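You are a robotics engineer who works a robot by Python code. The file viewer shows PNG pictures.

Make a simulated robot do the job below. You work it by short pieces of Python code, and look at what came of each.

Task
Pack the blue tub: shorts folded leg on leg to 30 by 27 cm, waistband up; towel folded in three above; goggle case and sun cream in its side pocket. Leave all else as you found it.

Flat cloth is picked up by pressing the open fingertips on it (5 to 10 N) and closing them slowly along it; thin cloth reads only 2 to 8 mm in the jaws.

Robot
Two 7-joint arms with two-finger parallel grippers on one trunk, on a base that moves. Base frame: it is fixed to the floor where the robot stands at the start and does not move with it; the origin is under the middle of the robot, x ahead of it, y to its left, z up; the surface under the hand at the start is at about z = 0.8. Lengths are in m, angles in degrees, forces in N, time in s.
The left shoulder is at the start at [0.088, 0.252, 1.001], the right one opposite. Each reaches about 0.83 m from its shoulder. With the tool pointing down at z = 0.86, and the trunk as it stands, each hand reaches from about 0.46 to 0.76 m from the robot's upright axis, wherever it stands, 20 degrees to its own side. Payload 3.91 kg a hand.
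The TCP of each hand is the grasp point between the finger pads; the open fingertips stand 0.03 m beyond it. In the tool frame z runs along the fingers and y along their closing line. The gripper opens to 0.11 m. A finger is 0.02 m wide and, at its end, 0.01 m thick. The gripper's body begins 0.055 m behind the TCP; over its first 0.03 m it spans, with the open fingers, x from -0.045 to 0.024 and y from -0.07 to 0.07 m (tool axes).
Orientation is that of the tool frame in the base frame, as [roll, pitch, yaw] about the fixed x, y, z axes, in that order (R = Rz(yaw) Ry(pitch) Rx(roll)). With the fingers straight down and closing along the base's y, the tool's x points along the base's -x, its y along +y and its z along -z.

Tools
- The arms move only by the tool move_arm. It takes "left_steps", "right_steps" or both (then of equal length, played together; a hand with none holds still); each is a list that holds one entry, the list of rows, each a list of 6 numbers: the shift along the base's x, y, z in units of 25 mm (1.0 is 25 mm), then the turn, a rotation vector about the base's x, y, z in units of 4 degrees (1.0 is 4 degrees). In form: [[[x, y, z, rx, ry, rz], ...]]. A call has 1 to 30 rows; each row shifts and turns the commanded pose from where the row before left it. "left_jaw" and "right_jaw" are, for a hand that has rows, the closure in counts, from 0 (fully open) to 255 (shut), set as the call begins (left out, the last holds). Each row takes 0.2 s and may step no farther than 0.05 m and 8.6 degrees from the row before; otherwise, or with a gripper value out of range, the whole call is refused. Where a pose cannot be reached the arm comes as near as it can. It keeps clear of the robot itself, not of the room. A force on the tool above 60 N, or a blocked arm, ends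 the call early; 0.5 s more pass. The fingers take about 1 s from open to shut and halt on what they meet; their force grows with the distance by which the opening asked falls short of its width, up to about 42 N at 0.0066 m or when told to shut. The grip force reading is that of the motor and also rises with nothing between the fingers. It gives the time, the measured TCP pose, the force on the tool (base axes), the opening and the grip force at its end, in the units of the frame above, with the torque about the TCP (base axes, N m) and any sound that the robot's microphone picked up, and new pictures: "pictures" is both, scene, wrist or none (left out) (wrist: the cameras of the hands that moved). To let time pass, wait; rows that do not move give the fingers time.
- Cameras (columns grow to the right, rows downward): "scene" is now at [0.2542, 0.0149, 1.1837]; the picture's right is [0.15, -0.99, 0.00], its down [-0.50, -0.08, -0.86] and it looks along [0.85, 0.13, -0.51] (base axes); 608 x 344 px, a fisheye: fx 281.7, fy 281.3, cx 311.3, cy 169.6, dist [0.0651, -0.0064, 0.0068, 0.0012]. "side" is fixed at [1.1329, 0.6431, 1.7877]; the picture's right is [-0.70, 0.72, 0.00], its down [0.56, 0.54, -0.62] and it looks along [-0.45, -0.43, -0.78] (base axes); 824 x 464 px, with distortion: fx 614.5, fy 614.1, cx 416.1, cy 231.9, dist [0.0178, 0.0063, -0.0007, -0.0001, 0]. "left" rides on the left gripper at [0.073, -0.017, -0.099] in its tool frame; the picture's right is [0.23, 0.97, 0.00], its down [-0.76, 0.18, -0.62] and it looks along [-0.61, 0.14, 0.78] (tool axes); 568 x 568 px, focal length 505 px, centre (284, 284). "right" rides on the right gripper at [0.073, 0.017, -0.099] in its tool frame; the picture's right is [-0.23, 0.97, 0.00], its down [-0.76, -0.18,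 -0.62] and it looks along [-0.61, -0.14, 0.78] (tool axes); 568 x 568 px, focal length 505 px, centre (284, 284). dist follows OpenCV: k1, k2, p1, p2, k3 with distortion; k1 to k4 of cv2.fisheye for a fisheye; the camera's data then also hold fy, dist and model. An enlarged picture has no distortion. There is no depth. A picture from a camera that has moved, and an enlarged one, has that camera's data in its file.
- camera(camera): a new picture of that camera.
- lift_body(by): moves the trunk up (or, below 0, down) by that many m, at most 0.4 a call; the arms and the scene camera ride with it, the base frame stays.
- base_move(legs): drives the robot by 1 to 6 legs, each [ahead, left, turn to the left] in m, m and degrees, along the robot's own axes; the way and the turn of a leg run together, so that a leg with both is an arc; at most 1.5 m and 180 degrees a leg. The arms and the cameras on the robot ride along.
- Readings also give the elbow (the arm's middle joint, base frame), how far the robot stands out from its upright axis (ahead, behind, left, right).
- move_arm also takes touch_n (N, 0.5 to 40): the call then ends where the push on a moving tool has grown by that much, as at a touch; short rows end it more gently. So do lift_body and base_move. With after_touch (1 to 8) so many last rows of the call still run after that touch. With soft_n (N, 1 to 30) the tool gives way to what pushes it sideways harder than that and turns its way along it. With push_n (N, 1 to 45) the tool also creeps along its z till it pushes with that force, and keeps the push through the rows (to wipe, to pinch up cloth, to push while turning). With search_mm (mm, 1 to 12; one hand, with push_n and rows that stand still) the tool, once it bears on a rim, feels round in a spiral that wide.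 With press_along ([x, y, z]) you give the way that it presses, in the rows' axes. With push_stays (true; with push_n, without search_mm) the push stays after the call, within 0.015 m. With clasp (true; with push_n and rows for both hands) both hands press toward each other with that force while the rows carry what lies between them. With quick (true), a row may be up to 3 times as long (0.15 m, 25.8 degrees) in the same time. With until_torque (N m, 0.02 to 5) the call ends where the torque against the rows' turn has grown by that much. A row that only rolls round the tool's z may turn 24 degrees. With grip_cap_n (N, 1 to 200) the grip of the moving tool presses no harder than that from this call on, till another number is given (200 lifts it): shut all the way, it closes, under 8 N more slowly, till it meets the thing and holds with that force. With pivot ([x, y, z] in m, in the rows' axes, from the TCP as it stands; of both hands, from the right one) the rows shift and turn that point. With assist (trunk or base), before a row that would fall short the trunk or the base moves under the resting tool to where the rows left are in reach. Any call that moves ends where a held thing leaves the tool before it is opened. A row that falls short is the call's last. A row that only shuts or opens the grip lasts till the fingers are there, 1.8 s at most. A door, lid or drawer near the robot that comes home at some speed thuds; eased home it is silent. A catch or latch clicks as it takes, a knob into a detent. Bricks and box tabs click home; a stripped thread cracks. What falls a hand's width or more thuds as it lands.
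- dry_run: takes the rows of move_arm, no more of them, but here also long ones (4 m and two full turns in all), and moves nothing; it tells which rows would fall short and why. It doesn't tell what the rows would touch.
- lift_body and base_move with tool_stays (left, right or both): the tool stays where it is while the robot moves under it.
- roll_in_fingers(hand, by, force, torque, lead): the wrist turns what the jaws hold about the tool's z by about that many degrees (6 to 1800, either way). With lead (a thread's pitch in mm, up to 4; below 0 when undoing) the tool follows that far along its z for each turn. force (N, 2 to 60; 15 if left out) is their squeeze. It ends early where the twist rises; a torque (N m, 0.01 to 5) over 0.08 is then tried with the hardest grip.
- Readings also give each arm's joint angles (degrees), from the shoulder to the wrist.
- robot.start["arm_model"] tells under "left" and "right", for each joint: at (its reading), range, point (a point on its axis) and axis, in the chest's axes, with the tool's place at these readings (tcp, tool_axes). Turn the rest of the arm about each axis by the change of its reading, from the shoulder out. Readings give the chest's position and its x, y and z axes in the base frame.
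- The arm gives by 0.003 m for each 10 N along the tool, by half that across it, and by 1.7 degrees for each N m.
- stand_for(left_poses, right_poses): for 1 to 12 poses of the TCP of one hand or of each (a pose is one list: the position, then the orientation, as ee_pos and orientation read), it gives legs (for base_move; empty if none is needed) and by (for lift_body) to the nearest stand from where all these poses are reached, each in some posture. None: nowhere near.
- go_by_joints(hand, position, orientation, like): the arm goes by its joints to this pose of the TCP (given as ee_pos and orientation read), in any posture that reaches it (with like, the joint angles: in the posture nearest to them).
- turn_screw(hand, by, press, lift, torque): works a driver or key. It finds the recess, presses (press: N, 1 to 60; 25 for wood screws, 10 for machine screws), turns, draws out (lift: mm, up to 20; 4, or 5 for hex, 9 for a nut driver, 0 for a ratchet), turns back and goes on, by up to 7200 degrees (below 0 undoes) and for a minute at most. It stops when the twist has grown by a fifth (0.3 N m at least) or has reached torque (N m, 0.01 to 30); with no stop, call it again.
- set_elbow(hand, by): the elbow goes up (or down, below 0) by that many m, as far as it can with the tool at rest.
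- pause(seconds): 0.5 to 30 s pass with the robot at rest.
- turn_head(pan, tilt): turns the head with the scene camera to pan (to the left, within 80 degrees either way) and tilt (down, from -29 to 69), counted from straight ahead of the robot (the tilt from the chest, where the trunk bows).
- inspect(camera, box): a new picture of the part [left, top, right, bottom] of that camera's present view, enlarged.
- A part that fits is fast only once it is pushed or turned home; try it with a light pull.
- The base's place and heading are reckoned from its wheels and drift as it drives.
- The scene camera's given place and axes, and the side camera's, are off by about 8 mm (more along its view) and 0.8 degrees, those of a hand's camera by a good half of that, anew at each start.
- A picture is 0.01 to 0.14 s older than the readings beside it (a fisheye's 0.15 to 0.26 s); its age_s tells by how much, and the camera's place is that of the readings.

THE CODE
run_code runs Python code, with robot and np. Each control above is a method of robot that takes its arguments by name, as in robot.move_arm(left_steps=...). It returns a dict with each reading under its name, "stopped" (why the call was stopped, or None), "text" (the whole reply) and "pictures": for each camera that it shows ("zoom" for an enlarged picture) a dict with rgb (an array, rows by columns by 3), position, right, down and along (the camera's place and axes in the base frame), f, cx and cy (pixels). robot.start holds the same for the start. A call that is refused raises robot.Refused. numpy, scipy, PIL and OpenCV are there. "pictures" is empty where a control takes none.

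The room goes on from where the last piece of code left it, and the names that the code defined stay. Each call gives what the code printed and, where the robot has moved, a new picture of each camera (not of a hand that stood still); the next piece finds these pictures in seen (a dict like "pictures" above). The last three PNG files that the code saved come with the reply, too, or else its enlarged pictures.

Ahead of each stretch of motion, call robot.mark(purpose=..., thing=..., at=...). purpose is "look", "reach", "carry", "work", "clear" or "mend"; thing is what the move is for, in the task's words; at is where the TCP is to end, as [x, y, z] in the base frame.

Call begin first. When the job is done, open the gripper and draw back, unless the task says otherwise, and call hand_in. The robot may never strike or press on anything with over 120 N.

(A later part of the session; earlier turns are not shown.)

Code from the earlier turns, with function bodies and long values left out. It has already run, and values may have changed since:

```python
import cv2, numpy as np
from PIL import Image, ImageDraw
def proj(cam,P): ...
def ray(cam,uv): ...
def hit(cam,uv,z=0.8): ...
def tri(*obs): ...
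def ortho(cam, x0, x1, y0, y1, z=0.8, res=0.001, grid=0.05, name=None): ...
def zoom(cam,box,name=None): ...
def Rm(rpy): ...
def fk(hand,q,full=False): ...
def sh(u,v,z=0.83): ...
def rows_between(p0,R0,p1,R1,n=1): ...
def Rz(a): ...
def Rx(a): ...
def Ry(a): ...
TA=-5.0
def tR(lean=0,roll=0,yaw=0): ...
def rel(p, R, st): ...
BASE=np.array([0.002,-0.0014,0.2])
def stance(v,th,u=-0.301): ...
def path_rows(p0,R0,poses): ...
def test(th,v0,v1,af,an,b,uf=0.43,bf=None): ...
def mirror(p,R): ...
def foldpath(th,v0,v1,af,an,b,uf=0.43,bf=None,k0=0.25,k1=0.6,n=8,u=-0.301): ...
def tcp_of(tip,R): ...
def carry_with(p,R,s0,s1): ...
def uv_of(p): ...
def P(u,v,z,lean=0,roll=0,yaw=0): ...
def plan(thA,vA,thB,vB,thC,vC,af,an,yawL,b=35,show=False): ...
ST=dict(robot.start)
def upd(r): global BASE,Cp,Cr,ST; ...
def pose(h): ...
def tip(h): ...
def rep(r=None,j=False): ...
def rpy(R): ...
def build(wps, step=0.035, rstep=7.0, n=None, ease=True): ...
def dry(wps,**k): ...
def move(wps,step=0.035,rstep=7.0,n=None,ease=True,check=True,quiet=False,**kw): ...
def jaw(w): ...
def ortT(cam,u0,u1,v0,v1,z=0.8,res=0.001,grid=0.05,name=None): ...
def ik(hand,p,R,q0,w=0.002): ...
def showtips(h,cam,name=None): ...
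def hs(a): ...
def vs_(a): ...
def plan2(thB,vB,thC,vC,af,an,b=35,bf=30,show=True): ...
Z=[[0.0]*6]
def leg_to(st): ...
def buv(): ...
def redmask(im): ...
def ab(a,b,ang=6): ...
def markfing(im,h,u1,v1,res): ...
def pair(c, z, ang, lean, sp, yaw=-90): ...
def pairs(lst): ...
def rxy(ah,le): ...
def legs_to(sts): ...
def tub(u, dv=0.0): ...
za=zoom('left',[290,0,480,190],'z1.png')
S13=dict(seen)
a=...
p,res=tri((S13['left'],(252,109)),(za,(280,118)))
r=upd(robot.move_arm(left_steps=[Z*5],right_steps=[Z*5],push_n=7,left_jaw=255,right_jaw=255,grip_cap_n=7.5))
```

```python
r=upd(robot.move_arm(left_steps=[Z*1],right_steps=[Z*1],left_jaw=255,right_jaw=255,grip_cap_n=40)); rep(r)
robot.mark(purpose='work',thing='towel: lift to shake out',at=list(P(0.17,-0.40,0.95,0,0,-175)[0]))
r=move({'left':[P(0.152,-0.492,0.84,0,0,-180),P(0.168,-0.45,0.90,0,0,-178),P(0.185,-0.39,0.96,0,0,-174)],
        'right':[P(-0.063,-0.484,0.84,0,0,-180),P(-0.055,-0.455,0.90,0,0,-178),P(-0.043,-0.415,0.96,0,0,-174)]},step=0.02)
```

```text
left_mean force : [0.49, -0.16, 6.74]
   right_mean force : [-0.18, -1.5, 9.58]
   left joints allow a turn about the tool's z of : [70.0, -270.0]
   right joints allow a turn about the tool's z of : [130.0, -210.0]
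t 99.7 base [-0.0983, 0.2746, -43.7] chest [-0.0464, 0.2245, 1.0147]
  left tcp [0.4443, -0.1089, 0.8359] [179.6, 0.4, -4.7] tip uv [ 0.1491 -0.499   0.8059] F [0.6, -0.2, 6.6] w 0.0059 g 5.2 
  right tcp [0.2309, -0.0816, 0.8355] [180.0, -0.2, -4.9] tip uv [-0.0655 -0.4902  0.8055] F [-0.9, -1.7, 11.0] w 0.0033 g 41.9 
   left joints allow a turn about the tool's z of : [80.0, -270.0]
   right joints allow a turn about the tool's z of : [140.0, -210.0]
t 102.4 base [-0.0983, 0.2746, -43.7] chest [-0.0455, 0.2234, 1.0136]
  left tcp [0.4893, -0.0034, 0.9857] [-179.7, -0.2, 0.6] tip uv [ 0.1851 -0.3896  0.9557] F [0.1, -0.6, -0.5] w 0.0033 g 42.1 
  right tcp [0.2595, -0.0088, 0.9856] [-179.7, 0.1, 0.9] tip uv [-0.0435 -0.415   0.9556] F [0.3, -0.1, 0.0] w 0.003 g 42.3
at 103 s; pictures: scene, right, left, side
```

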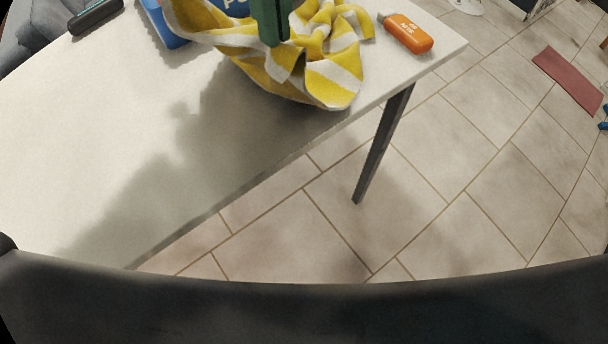

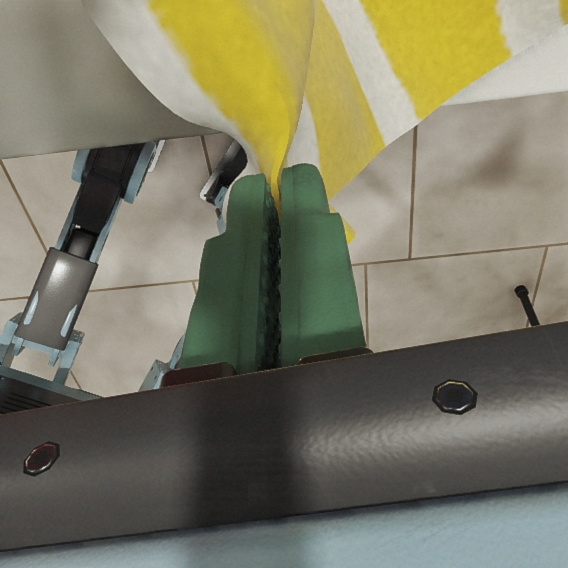

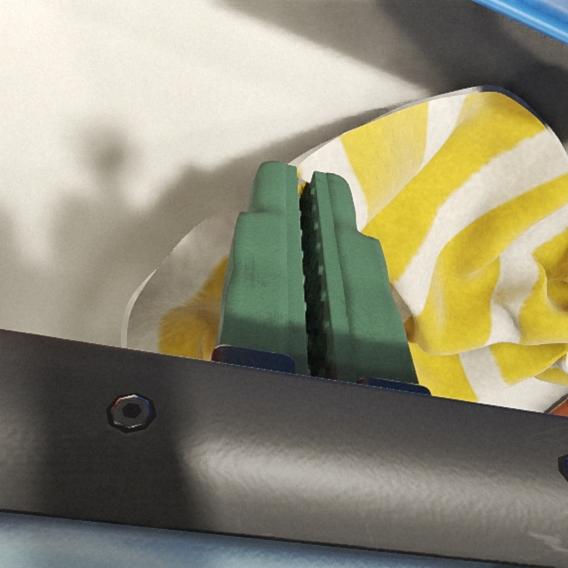

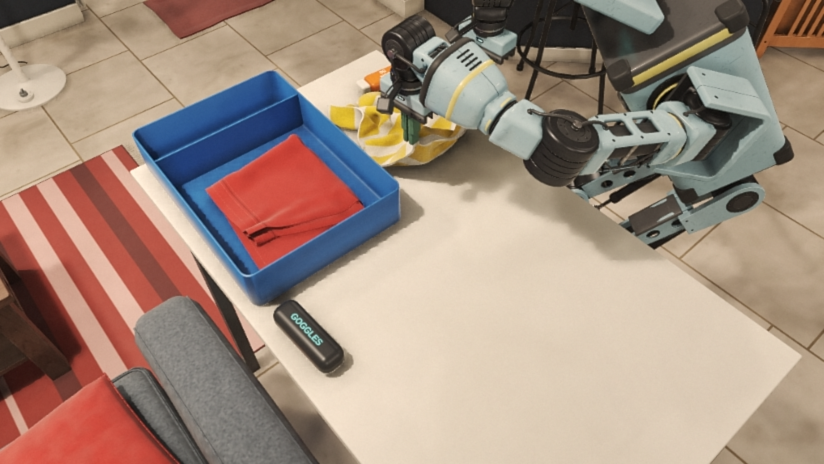

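```python
c0=(tip('left')+tip('right'))[:2]/2
cE=rxy(0.62,0.06); print(uv_of(np.r_[c0,0]),uv_of(np.r_[cE,0]))
W=pairs([(c0+0.15*(cE-c0),1.07,-78,12,0.236),(c0+0.5*(cE-c0),1.20,-62,40,0.24),(c0+0.85*(cE-c0),1.31,-49,65,0.243),(cE,1.39,BASE[2],80,0.245)])
print(dry(W,step=0.03,rstep=6))
robot.mark(purpose='work',thing='towel: lift to hang it out',at=list(W['right'][-1][0]))
r=move(W,step=0.03,rstep=6)
```

```text
[ 0.07075673 -0.40230684  0.        ] [ 0.09676196 -0.50485684  0.        ]
right hand would fall short: row 4, 5, 6, 7, 8, 9, 10, 11, 12, 13, 14, 15, 16, 17, 18 (row 4: the arm would meet the robot's body; short by 0.009 m and 1.0 degrees; another posture of the arm reaches the last pose; with assist the robot looks for a place from which the rows are in reach)
NOT MOVED: right hand would fall short: row 4, 5, 6, 7, 8, 9, 10, 11, 12, 13, 14, 15, 16, 17, 18 (row 4: the arm would meet the robot's body; short by 0.009 m and 1.0 degrees; another posture of the arm reaches the last pose; with assist the robot looks for a place from which the rows are in reach)
at 103 s; pictures: scene, side
```

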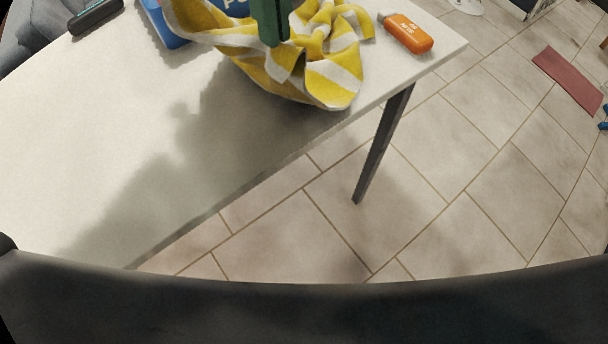

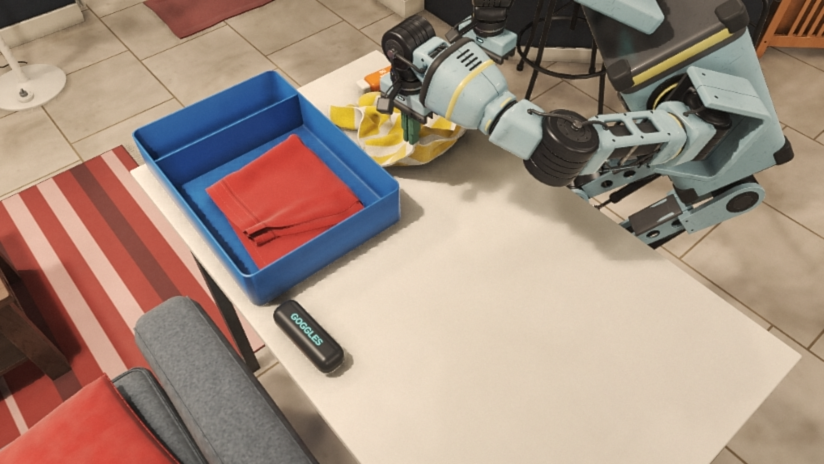

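```python
for ah in (0.62,0.65):
    W=pairs([(rxy(0.565,0.075),1.06,-68,5,0.236),(rxy(0.595,0.025),1.18,-52,36,0.24),(rxy(ah-0.005,0.005),1.30,-45,62,0.243),(rxy(ah,0),1.39,BASE[2],80,0.245)])
    t=dry(W,step=0.03,rstep=6); print(ah,t)
    if 'every row' in t: break
if 'every row' in t:
    robot.mark(purpose='work',thing='towel: lift to hang it out',at=list(W['right'][-1][0]))
    r=move(W,step=0.03,rstep=6)
```

```text
0.62 every row is in reach
   left joints allow a turn about the tool's z of : [130.0, -230.0]
   right joints allow a turn about the tool's z of : [230.0, -130.0]
t 107.1 base [-0.0983, 0.2746, -43.7] chest [-0.0455, 0.2235, 1.014]
  left tcp [0.413, -0.0452, 1.3945] [99.8, 0.1, 46.2] tip uv [ 0.1356 -0.4566  1.3894] F [-0.5, 0.6, -0.3] w 0.003 g 41.9 
  right tcp [0.2442, -0.2227, 1.3946] [99.6, -0.1, 46.2] tip uv [-0.017  -0.6481  1.3896] F [-0.9, 1.1, -1.1] w 0.003 g 42.2
at 107 s; pictures: scene, right, left, side
```

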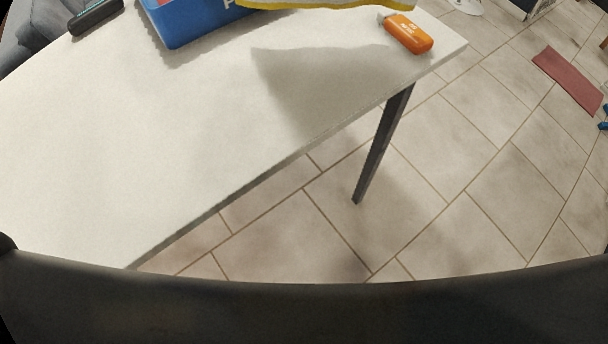

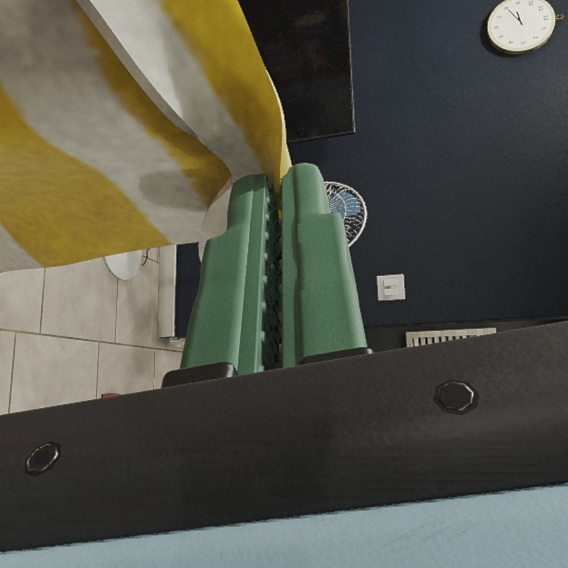

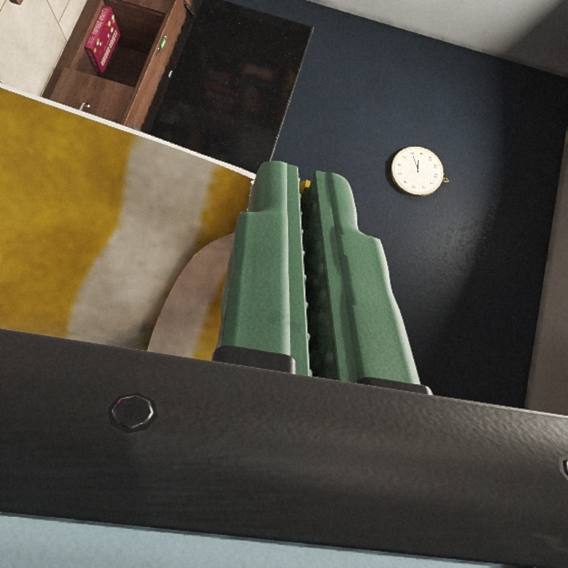

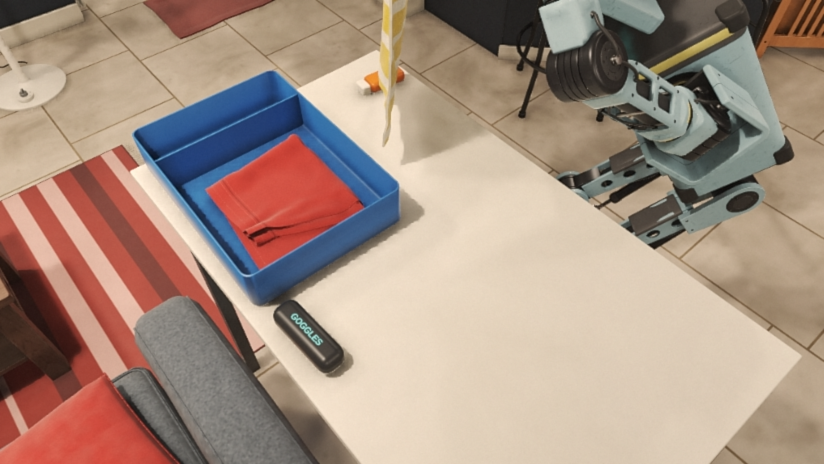

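```python
S14=dict(seen)
za=zoom('scene',[220,0,440,50],'z1.png')
zb=zoom('side',[330,0,450,160],'z2.png')
p,res=tri((S14['scene'],(238,3)),(S14['side'],(384,146)));print('bottom left',uv_of(p),res)
print(uv_of(hit(S14['scene'],(418,8),p[2])))
print(uv_of(tip('left')),uv_of(tip('right')))
```

```text
bottom left [ 0.18241011 -0.480932    0.8673    ] [0.0074 0.0074]
[-0.01505462 -0.73694132  0.8673    ]
[ 0.13564069 -0.45658331  1.38939372] [-0.01702202 -0.64811706  1.38959695]
at 112 s; pictures: z1.png, z2.png
```

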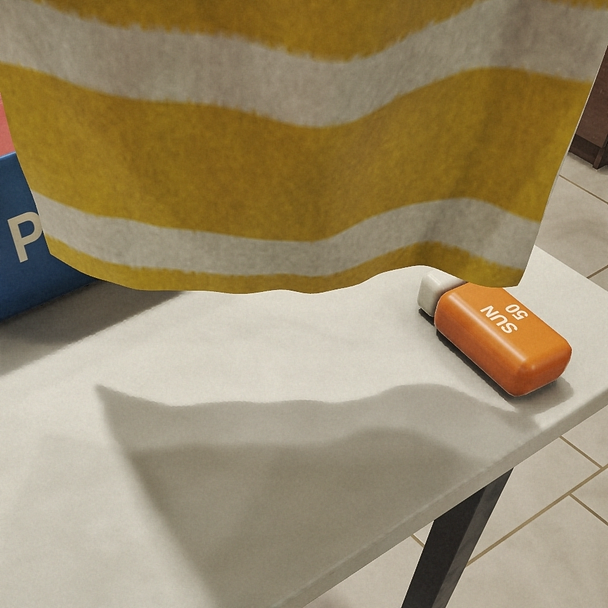

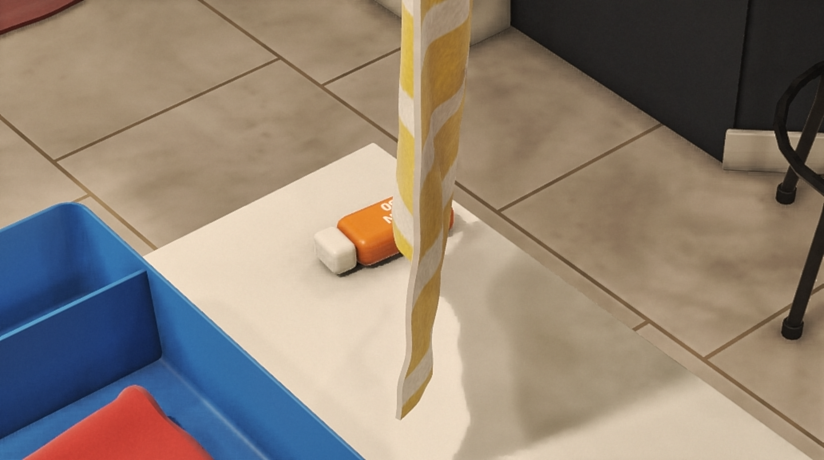

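```python
robot.mark(purpose='carry',thing='towel to the free table',at=list(sh(0.25,-0.22,1.43)))
r=move(pairs([(rxy(0.615,0),1.435,BASE[2],84,0.263)]),step=0.015)
if r:
    r=upd(robot.base_move(legs=legs_to([stance(-0.09,0,-0.37)]))); rep(r); print(buv())
    r=upd(robot.turn_head(pan=0,tilt=50))
```

```text
left joints allow a turn about the tool's z of : [120.0, -190.0]
   right joints allow a turn about the tool's z of : [230.0, -120.0]
t 112.9 base [-0.0983, 0.2746, -43.7] chest [-0.0453, 0.2233, 1.0135]
  left tcp [0.4157, -0.0352, 1.4385] [96.1, 0.0, 46.1] tip uv [ 0.1376 -0.4466  1.4353] F [-1.2, 0.0, -0.4] w 0.003 g 42.1 
  right tcp [0.2339, -0.2245, 1.4384] [96.4, -0.2, 46.3] tip uv [-0.0269 -0.6509  1.4351] F [-0.4, 1.9, -1.0] w 0.003 g 42.4 
t 115.5 base [-0.0361, 0.34, -4.5] chest [0.0358, 0.3365, 1.0138]
  left tcp [0.5561, 0.4274, 1.4387] [96.1, -0.2, 85.8] tip uv [0.2438 0.0456 1.4355] F [-0.8, -0.9, -0.2] w 0.003 g 42.6 
  right tcp [0.535, 0.166, 1.4373] [96.2, 0.0, 85.5] tip uv [ 0.2456 -0.2168  1.4341] F [-1.3, 0.6, -0.9] w 0.003 g 41.9 
(array([-0.368, -0.093]), np.float64(0.5))
at 118 s; pictures: scene, right, left, side
```

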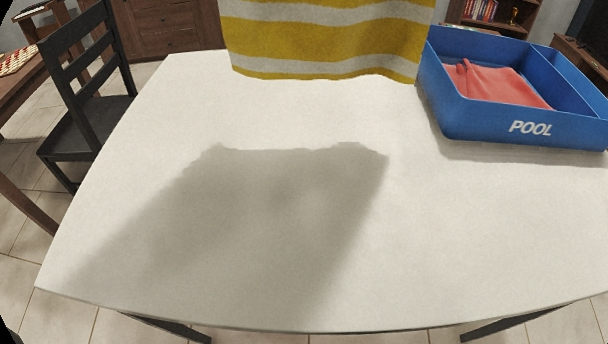

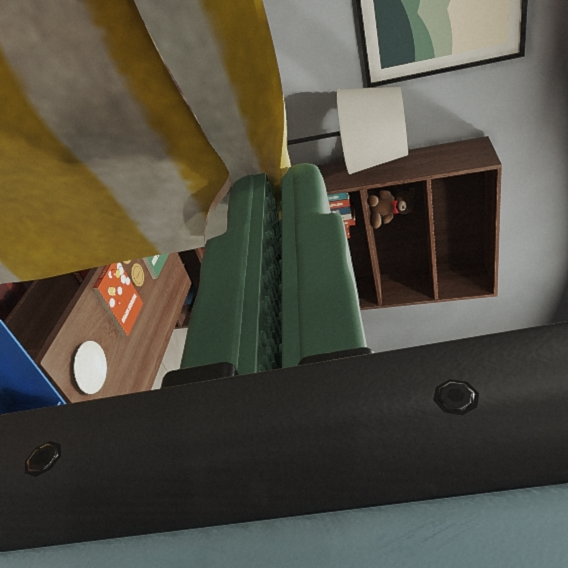

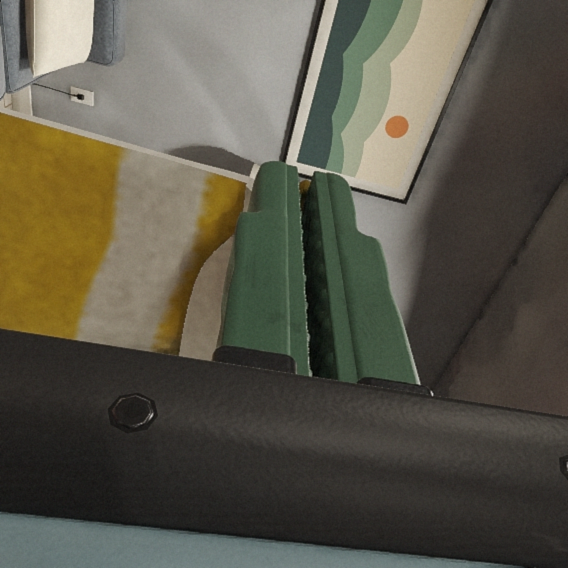

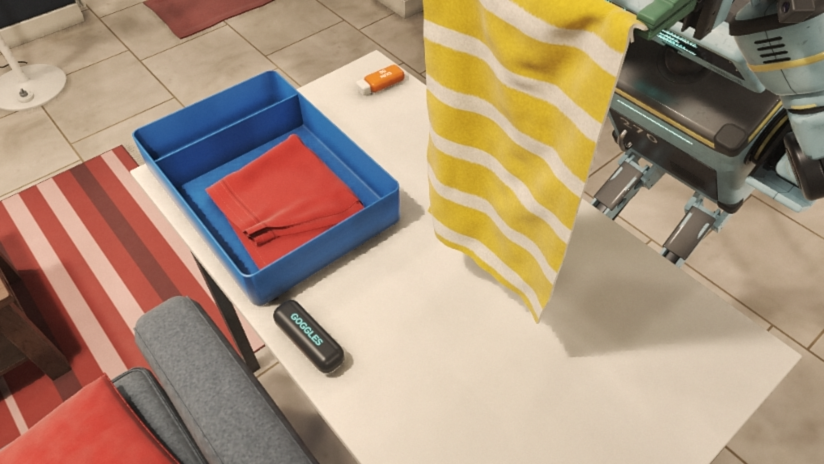

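```python
S15=dict(seen)
p,res=tri((S15['scene'],(232,68)),(S15['side'],(538,322)));print('bottom left',uv_of(p),res)
p2,res=tri((S15['scene'],(416,84)),(S15['side'],(436,237)));print('bottom right',uv_of(p2),res)
za=zoom('side',[500,0,700,130],'z1.png')
zb=zoom('side',[400,100,640,340],'z2.png')
# rectify on the hanging plane
def ortV(cam,u,v0,v1,z0,z1,res=0.001):
    zs=np.arange(z1,z0,-res); vs=np.arange(v0,v1,res); Zz,V=np.meshgrid(zs,vs,indexing='ij'); a=np.radians(TA); U=np.full_like(V,u)
    Pw=np.stack([0.339+U*np.cos(a)-V*np.sin(a),0.401+U*np.sin(a)+V*np.cos(a),Zz],-1)
    uv=proj(cam,Pw).astype(np.float32); im=cv2.remap(np.ascontiguousarray(cam['rgb']),uv[...,0],uv[...,1],cv2.INTER_CUBIC)
    for z_ in np.arange(np.ceil(z0/0.05)*0.05,z1,0.05):
        r_=int((z1-z_)/res); cv2.line(im,(0,r_),(im.shape[1],r_),(0,0,0),1); cv2.putText(im,'%.2f'%z_,(2,r_-2),0,0.4,(0,160,0),1)
    return im
Image.fromarray(ortV(S15['side'],0.262,-0.32,0.12,0.85,1.5,0.0008)).save('o1.png')
```

```text
bottom left [0.28979584 0.05285851 0.9202    ] [0.0031 0.0031]
bottom right [ 0.2703905  -0.23362292  0.8912    ] [0.0306 0.0306]
at 120 s; pictures: z1.png, z2.png, o1.png
```

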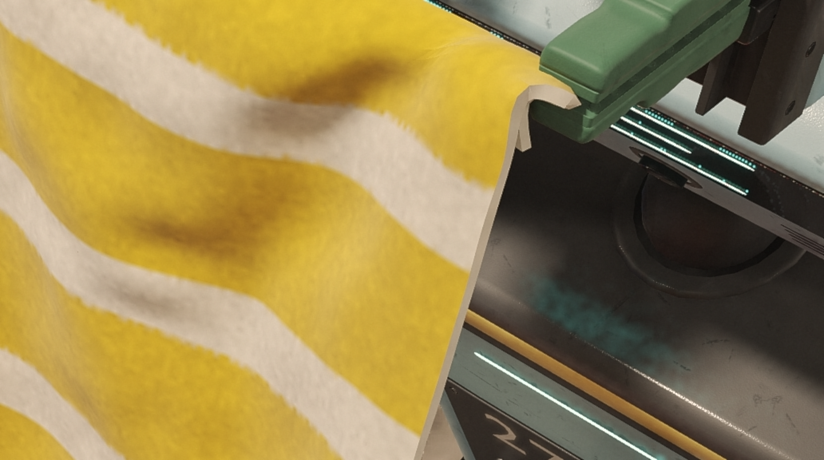

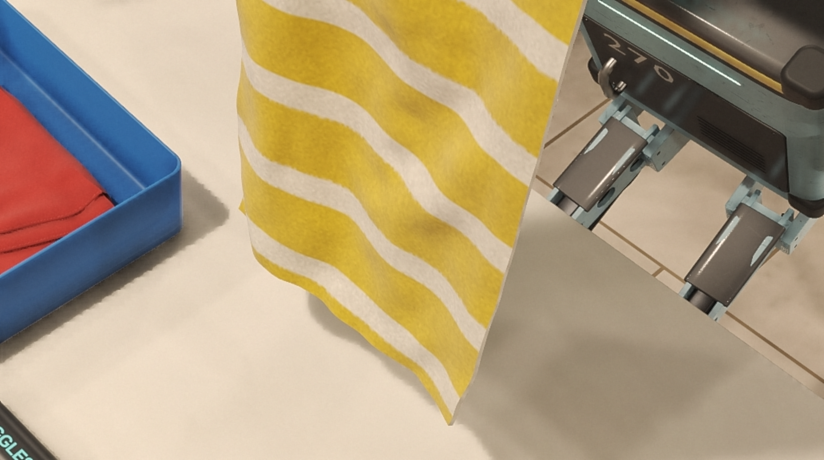

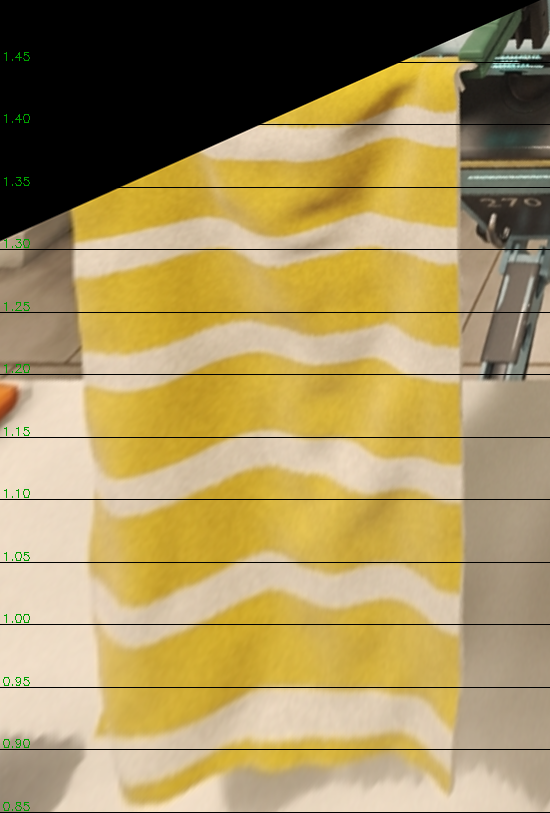

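```python
SPT=0.263; VC=-0.086
def tw(lst,sp=None,vc=None): return pairs([(sh(u,VC if vc is None else vc)[:2],z,TA,le,SPT if sp is None else sp) for u,z,le in lst])
def chk(W,n=28):
    rows={h:path_rows(*pose(h),W[h]) for h in W}
    return robot.dry_run(**{h+'_steps':[rows[h]] for h in rows})['text']
for d in (0,-0.03,-0.05):
  for lf in (-55,-45,-35):
    A=[(0.36+d,1.385,92),(0.395+d,1.335,92),(0.33+d,1.275,75),(0.25+d,1.205,50),(0.15+d,1.11,22),(0.06+d,1.02,0),(0.01+d,0.965,-12),(0.07+d,0.92,-25),(0.12+d,0.865,lf*0.85),(0.138+d,0.828,lf)]
    print(d,lf,chk(tw(A))[:420])
```

```text
0 -55 left hand would fall short: row 10 (row 10: joint 5, 6 at its end (1 is at the shoulder); short by 0.004 m and 1.0 degrees; no clear posture reaches the last pose from here; it does with the base 0.1 m ahead and 0.0 to the left; it does with the tool turned by [5.0, -11.0, -9.0] degrees about the base axes; with assist the robot looks for a place from which the rows are in reach)
0 -45 every row is in reach
0 -35 every row is in reach
-0.03 -55 left hand would fall short: row 6, 7 (row 6: the arm would meet the robot's body; short by 0.077 m and 14.0 degrees; another posture of the arm reaches the last pose; with assist the robot looks for a place from which the rows are in reach)
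right hand would fall short: row 6, 7 (row 6: the arm would meet the robot's body; short by 0.093 m and 18.0 degrees; another posture of the arm reaches the last pose; with assist
-0.03 -45 left hand would fall short: row 6, 7 (row 6: the arm would meet the robot's body; short by 0.077 m and 14.0 degrees; another posture of the arm reaches the last pose; with assist the robot looks for a place from which the rows are in reach)
right hand would fall short: row 6, 7 (row 6: the arm would meet the robot's body; short by 0.093 m and 18.0 degrees; another posture of the arm reaches the last pose; with assist
-0.03 -35 left hand would fall short: row 6, 7 (row 6: the arm would meet the robot's body; short by 0.077 m and 14.0 degrees; another posture of the arm reaches the last pose; with assist the robot looks for a place from which the rows are in reach)
right hand would fall short: row 6, 7 (row 6: the arm would meet the robot's body; short by 0.093 m and 18.0 degrees; another posture of the arm reaches the last pose; with assist
-0.05 -55 left hand would fall short: row 5, 6, 7, 8 (row 5: the arm would meet the robot's body; short by 0.041 m and 9.0 degrees; another posture of the arm reaches the last pose; with assist the robot looks for a place from which the rows are in reach)
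right hand would fall short: row 5, 6, 7, 8 (row 5: the arm would meet the robot's body; short by 0.035 m and 8.0 degrees; another posture of the arm reaches the last pose; w
-0.05 -45 left hand would fall short: row 5, 6, 7, 8 (row 5: the arm would meet the robot's body; short by 0.041 m and 9.0 degrees; another posture of the arm reaches the last pose; with assist the robot looks for a place from which the rows are in reach)
right hand would fall short: row 5, 6, 7, 8 (row 5: the arm would meet the robot's body; short by 0.035 m and 8.0 degrees; another posture of the arm reaches the last pose; w
-0.05 -35 left hand would fall short: row 5, 6, 7, 8, 9 (row 5: the arm would meet the robot's body; short by 0.041 m and 9.0 degrees; another posture of the arm reaches the last pose; with assist the robot looks for a place from which the rows are in reach)
right hand would fall short: row 5, 6, 7, 8, 9 (row 5: the arm would meet the robot's body; short by 0.035 m and 8.0 degrees; another posture of the arm reaches the last p
at 120 s; pictures: scene, side
```

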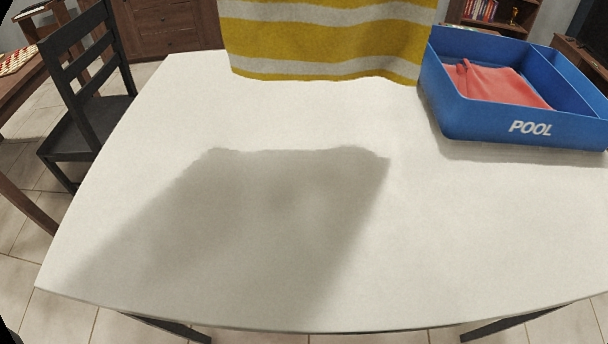

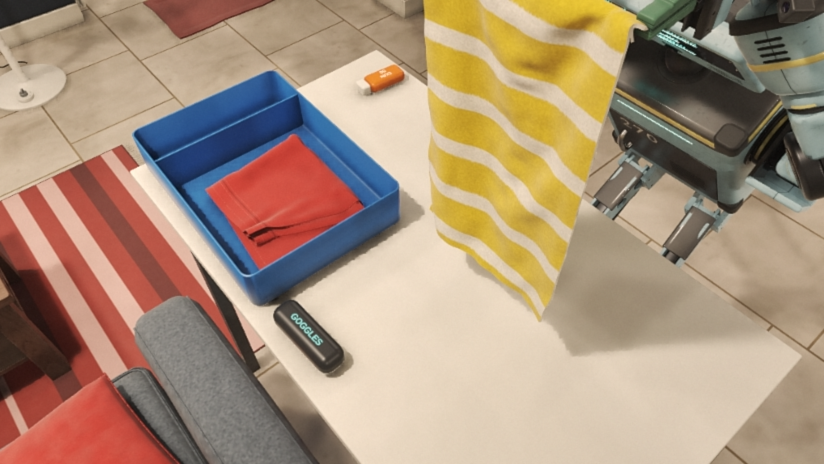

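```python
A=[(0.36,1.39,92),(0.412,1.345,98),(0.392,1.315,92),(0.32,1.272,74),(0.245,1.207,50),(0.15,1.113,22),(0.062,1.025,0),(0.012,0.968,-12)]
t=dry(tw(A),step=0.028,rstep=7); print(t)
robot.mark(purpose='work',thing='towel: lay it flat',at=list(tw(A)['right'][-1][0]))
r=move(tw(A[:5]),step=0.022,rstep=6)
```

```text
every row is in reach
   left joints allow a turn about the tool's z of : [140.0, -210.0]
   right joints allow a turn about the tool's z of : [210.0, -140.0]
t 124.9 base [-0.036, 0.3401, -4.5] chest [0.036, 0.337, 1.0139]
  left tcp [0.564, 0.4274, 1.2269] [129.6, -0.1, 85.1] tip uv [0.245  0.046  1.2078] F [-0.4, -0.8, -0.2] w 0.003 g 41.8 
  right tcp [0.5404, 0.1644, 1.2264] [129.6, -0.1, 85.2] tip uv [ 0.2444 -0.218   1.2073] F [-0.8, 0.7, -0.8] w 0.003 g 42.0
at 125 s; pictures: scene, right, left, side
```

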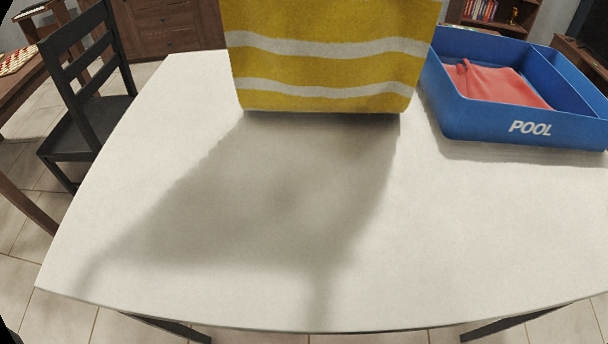

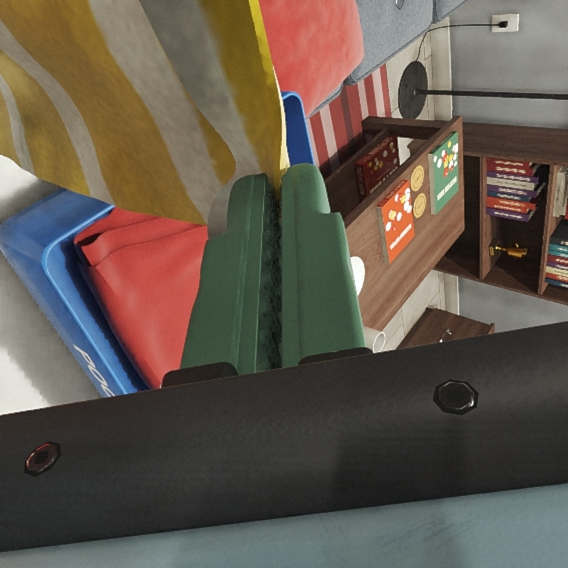

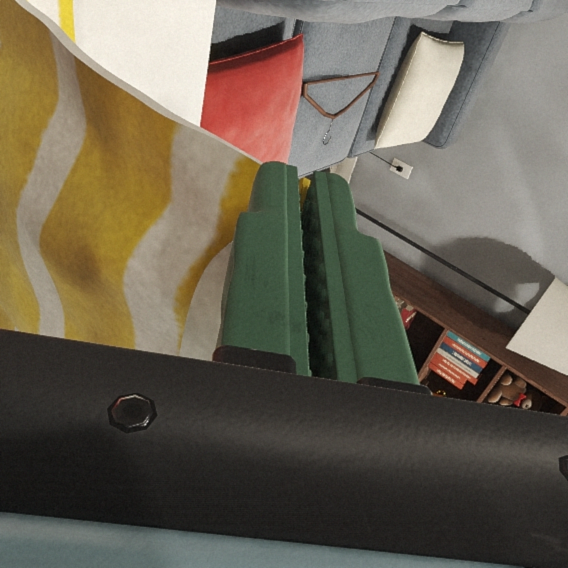

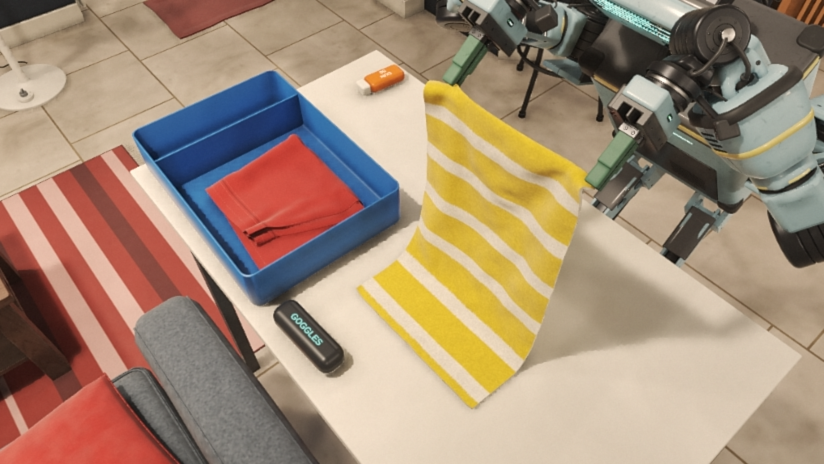

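```python
S16=dict(seen)
print(uv_of(hit(S16['side'],(357,288),0.804)),uv_of(hit(S16['side'],(474,408),0.804)))
ortT(S16['side'],0.2,0.5,-0.3,0.12,z=0.804,res=0.0006,grid=0.02,name='o1.png')
```

```text
[ 0.4300423  -0.25465072  0.804     ] [0.42793939 0.0627806  0.804     ]
at 125 s; pictures: o1.png
```

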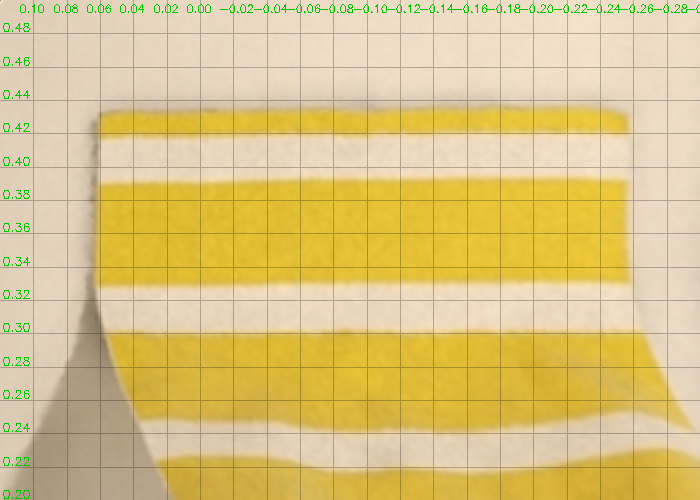

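```python
A=[(0.15,1.115,22),(0.08,1.035,2),(0.046,0.975,-10),(0.056,0.938,-18)]
robot.mark(purpose='work',thing='towel: first fold',at=list(tw([(0.188,0.83,-50)])['right'][0][0]))
r=move(tw(A),step=0.022,rstep=6)
if r:
    r=upd(robot.base_move(legs=[[0.062,0,0]])); rep(r); print(buv())
```

```text
left joints allow a turn about the tool's z of : [160.0, -200.0]
   right joints allow a turn about the tool's z of : [200.0, -160.0]
t 130.1 base [-0.036, 0.3401, -4.5] chest [0.0359, 0.337, 1.014]
  left tcp [0.4079, 0.4403, 0.9658] [-161.8, 0.3, 85.2] tip uv [0.0558 0.045  0.9373] F [0.2, -0.3, -0.2] w 0.003 g 41.6 
  right tcp [0.3856, 0.1791, 0.9663] [-161.7, 0.4, 85.0] tip uv [ 0.0563 -0.2172  0.9378] F [-0.2, 0.3, 0.3] w 0.0026 g 42.4 
t 131.8 base [0.0298, 0.3364, -4.5] chest [0.096, 0.3322, 1.014]
  left tcp [0.4685, 0.4357, 0.9662] [-161.9, 0.2, 85.2] tip uv [0.1167 0.0457 0.9377] F [0.3, -0.5, -0.3] w 0.003 g 42.2 
  right tcp [0.446, 0.1743, 0.9664] [-161.8, 0.4, 85.0] tip uv [ 0.117  -0.2167  0.9379] F [0.1, 0.3, 0.4] w 0.0026 g 42.4 
(array([-0.302, -0.091]), np.float64(0.5))
at 132 s; pictures: scene, right, left, side
```

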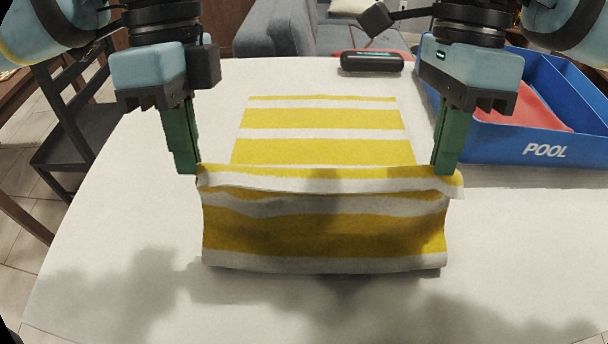

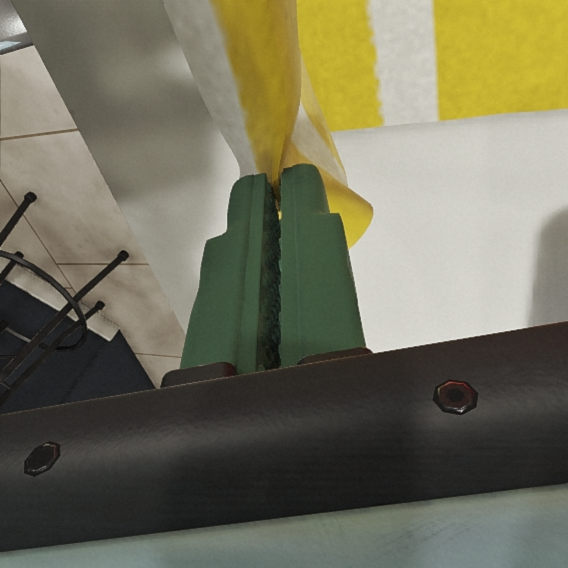

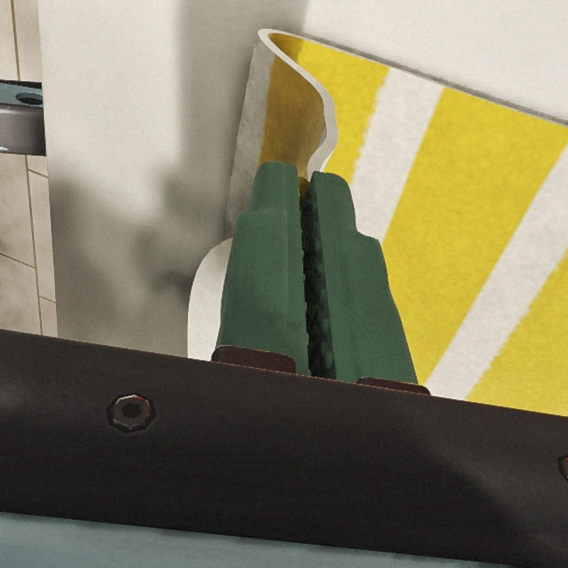

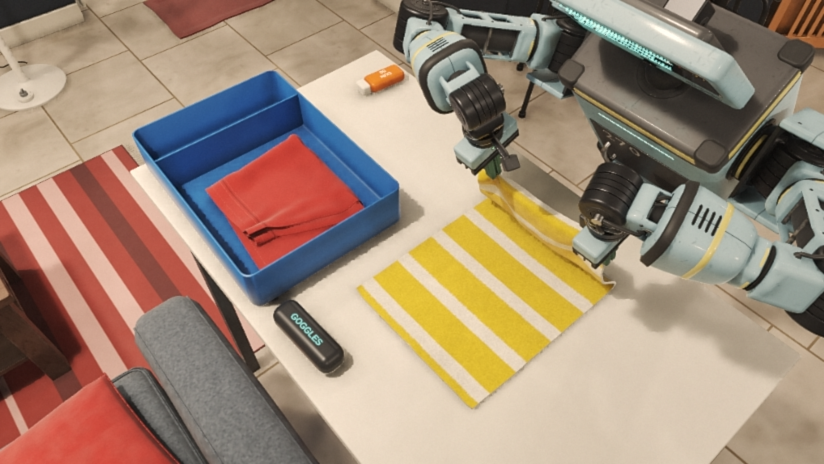

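```python
S17=dict(seen)
a=[ortT(S17[c],0.0,0.46,-0.32,0.12,z=0.804,res=0.0008,grid=0.05) for c in ('side','scene','left','right')]
Image.fromarray(vs_([hs(a[:2]),hs(a[2:])])).save('o1.png')
for n,uv in (('fold',(259,33)),('W3 near',(390,68)),('W3 far',(443,88))): print(n,uv_of(hit(S17['left'],uv,0.804)).round(3))
for n,uv in (('Wn',(381,127)),('Wf',(438,121))): print(n,uv_of(hit(S17['right'],uv,0.804)).round(3))
```

```text
fold [0.057 0.058 0.804]
W3 near [0.125 0.062 0.804]
W3 far [0.152 0.061 0.804]
Wn [ 0.119 -0.254  0.804]
Wf [ 0.147 -0.254  0.804]
at 132 s; pictures: o1.png
```

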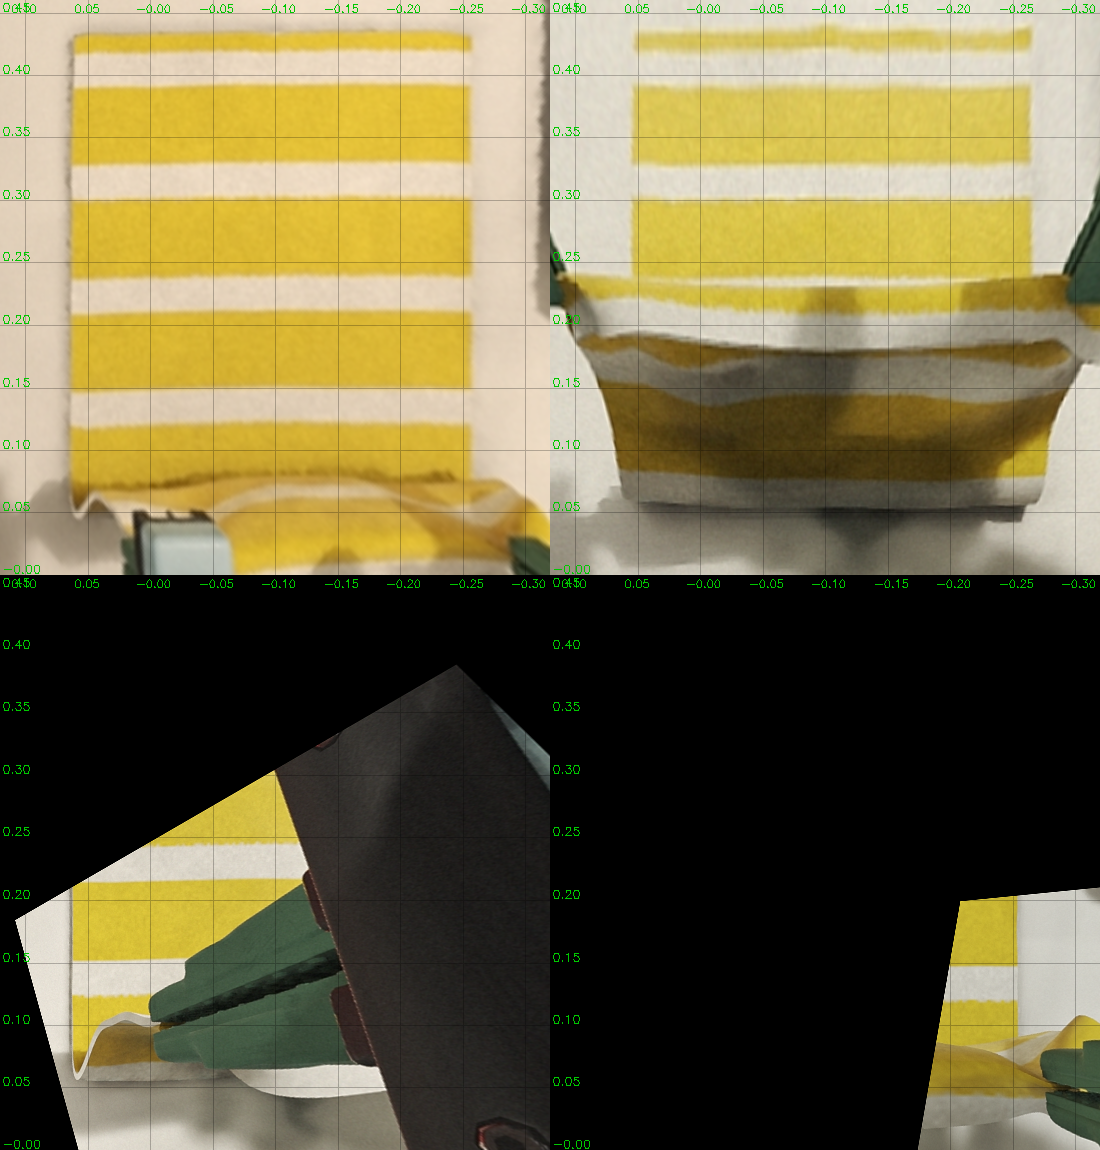

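```python
W=tw([(0.158,0.892,-36),(0.18,0.852,-47),(0.188,0.828,-53)],sp=0.271,vc=-0.0815)
W3=tw([(0.212,0.842,-50),(0.26,0.885,-25)],sp=0.271,vc=-0.0815)
print(chk({h:W[h]+W3[h] for h in W}))
r=move(W,step=0.016,rstep=5)
if r:
    robot.mark(purpose='clear',thing='towel',at=list(W3['right'][-1][0]))
    r=upd(robot.move_arm(left_steps=[Z*2],right_steps=[Z*2],left_jaw=jaw(0.032),right_jaw=jaw(0.032)))
    r=move(W3,step=0.02,rstep=7)
```

```text
every row is in reach
   left joints allow a turn about the tool's z of : [120.0, -230.0]
   right joints allow a turn about the tool's z of : [230.0, -120.0]
t 135.3 base [0.0301, 0.3363, -4.5] chest [0.0968, 0.3323, 1.0133]
  left tcp [0.5554, 0.4358, 0.8461] [-127.1, -0.2, 85.1] tip uv [0.1886 0.0535 0.828 ] F [0.9, -1.0, -0.2] w 0.003 g 41.5 
  right tcp [0.5319, 0.1666, 0.8458] [-126.9, -0.3, 85.0] tip uv [ 0.1886 -0.2166  0.8278] F [-0.1, 1.8, 1.6] w 0.0026 g 41.5 
   left joints allow a turn about the tool's z of : [120.0, -230.0]
   right joints allow a turn about the tool's z of : [230.0, -130.0]
t 137.9 base [0.0301, 0.3363, -4.5] chest [0.097, 0.3323, 1.0135]
  left tcp [0.6153, 0.4311, 0.9127] [-154.8, 0.2, 84.9] tip uv [0.2599 0.054  0.8856] F [0.6, 0.1, -0.2] w 0.032 g 0.0 
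  right tcp [0.5918, 0.1607, 0.9125] [-154.9, 0.0, 85.1] tip uv [ 0.2601 -0.2174  0.8853] F [0.1, 0.1, 0.4] w 0.0317 g 0.1
at 138 s; pictures: scene, right, left, side
```

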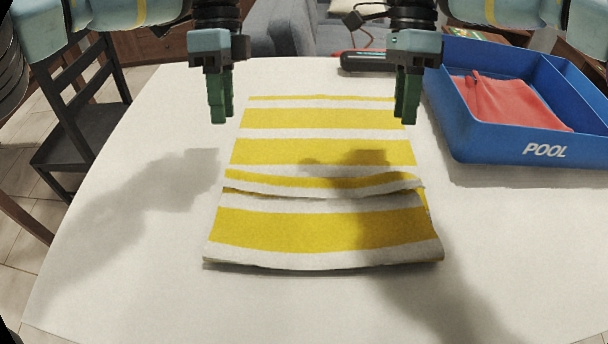

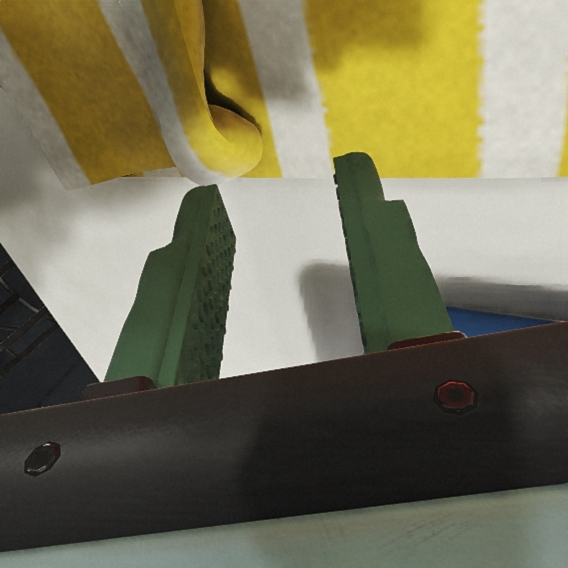

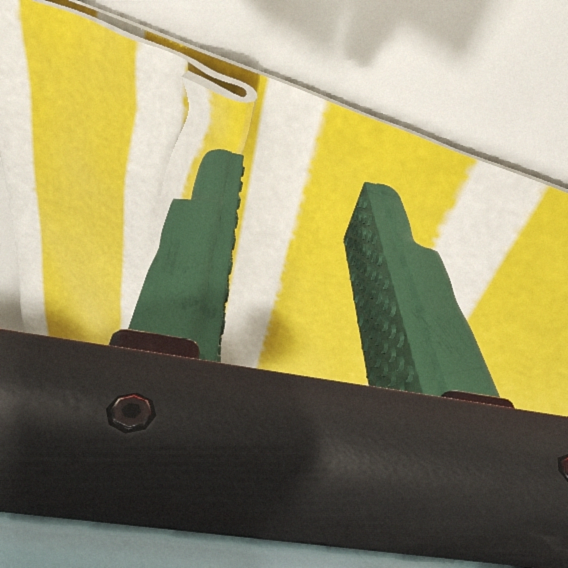

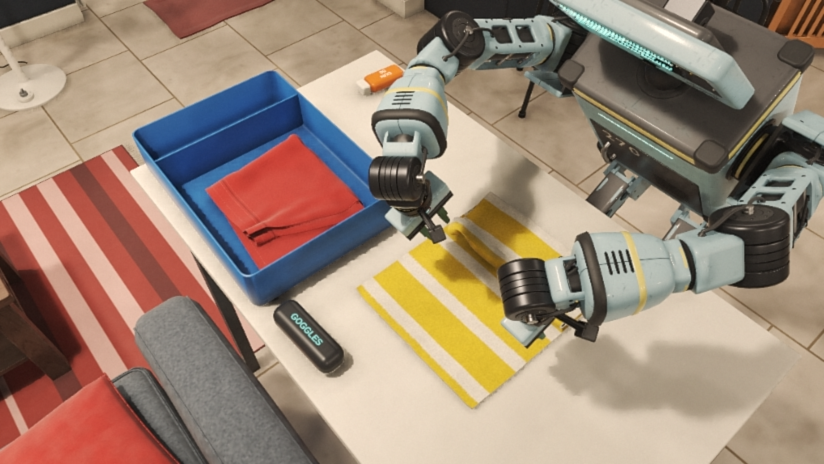

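```python
S18=dict(seen)
zs=zoom('scene',[190,140,460,290],'z1.png')
zl=zoom('left',[110,0,330,220],'z2.png')
a=[ortT(zs,0.0,0.3,-0.3,0.1,z=0.812,res=0.0007,grid=0.02),ortT(S18['left'],0.0,0.3,-0.1,0.1,z=0.812,res=0.0007,grid=0.02),ortT(S18['right'],0.0,0.3,-0.3,-0.1,z=0.812,res=0.0007,grid=0.02)]
Image.fromarray(hs(a)).save('o1.png')
```

```text
at 138 s; pictures: z1.png, z2.png, o1.png
```

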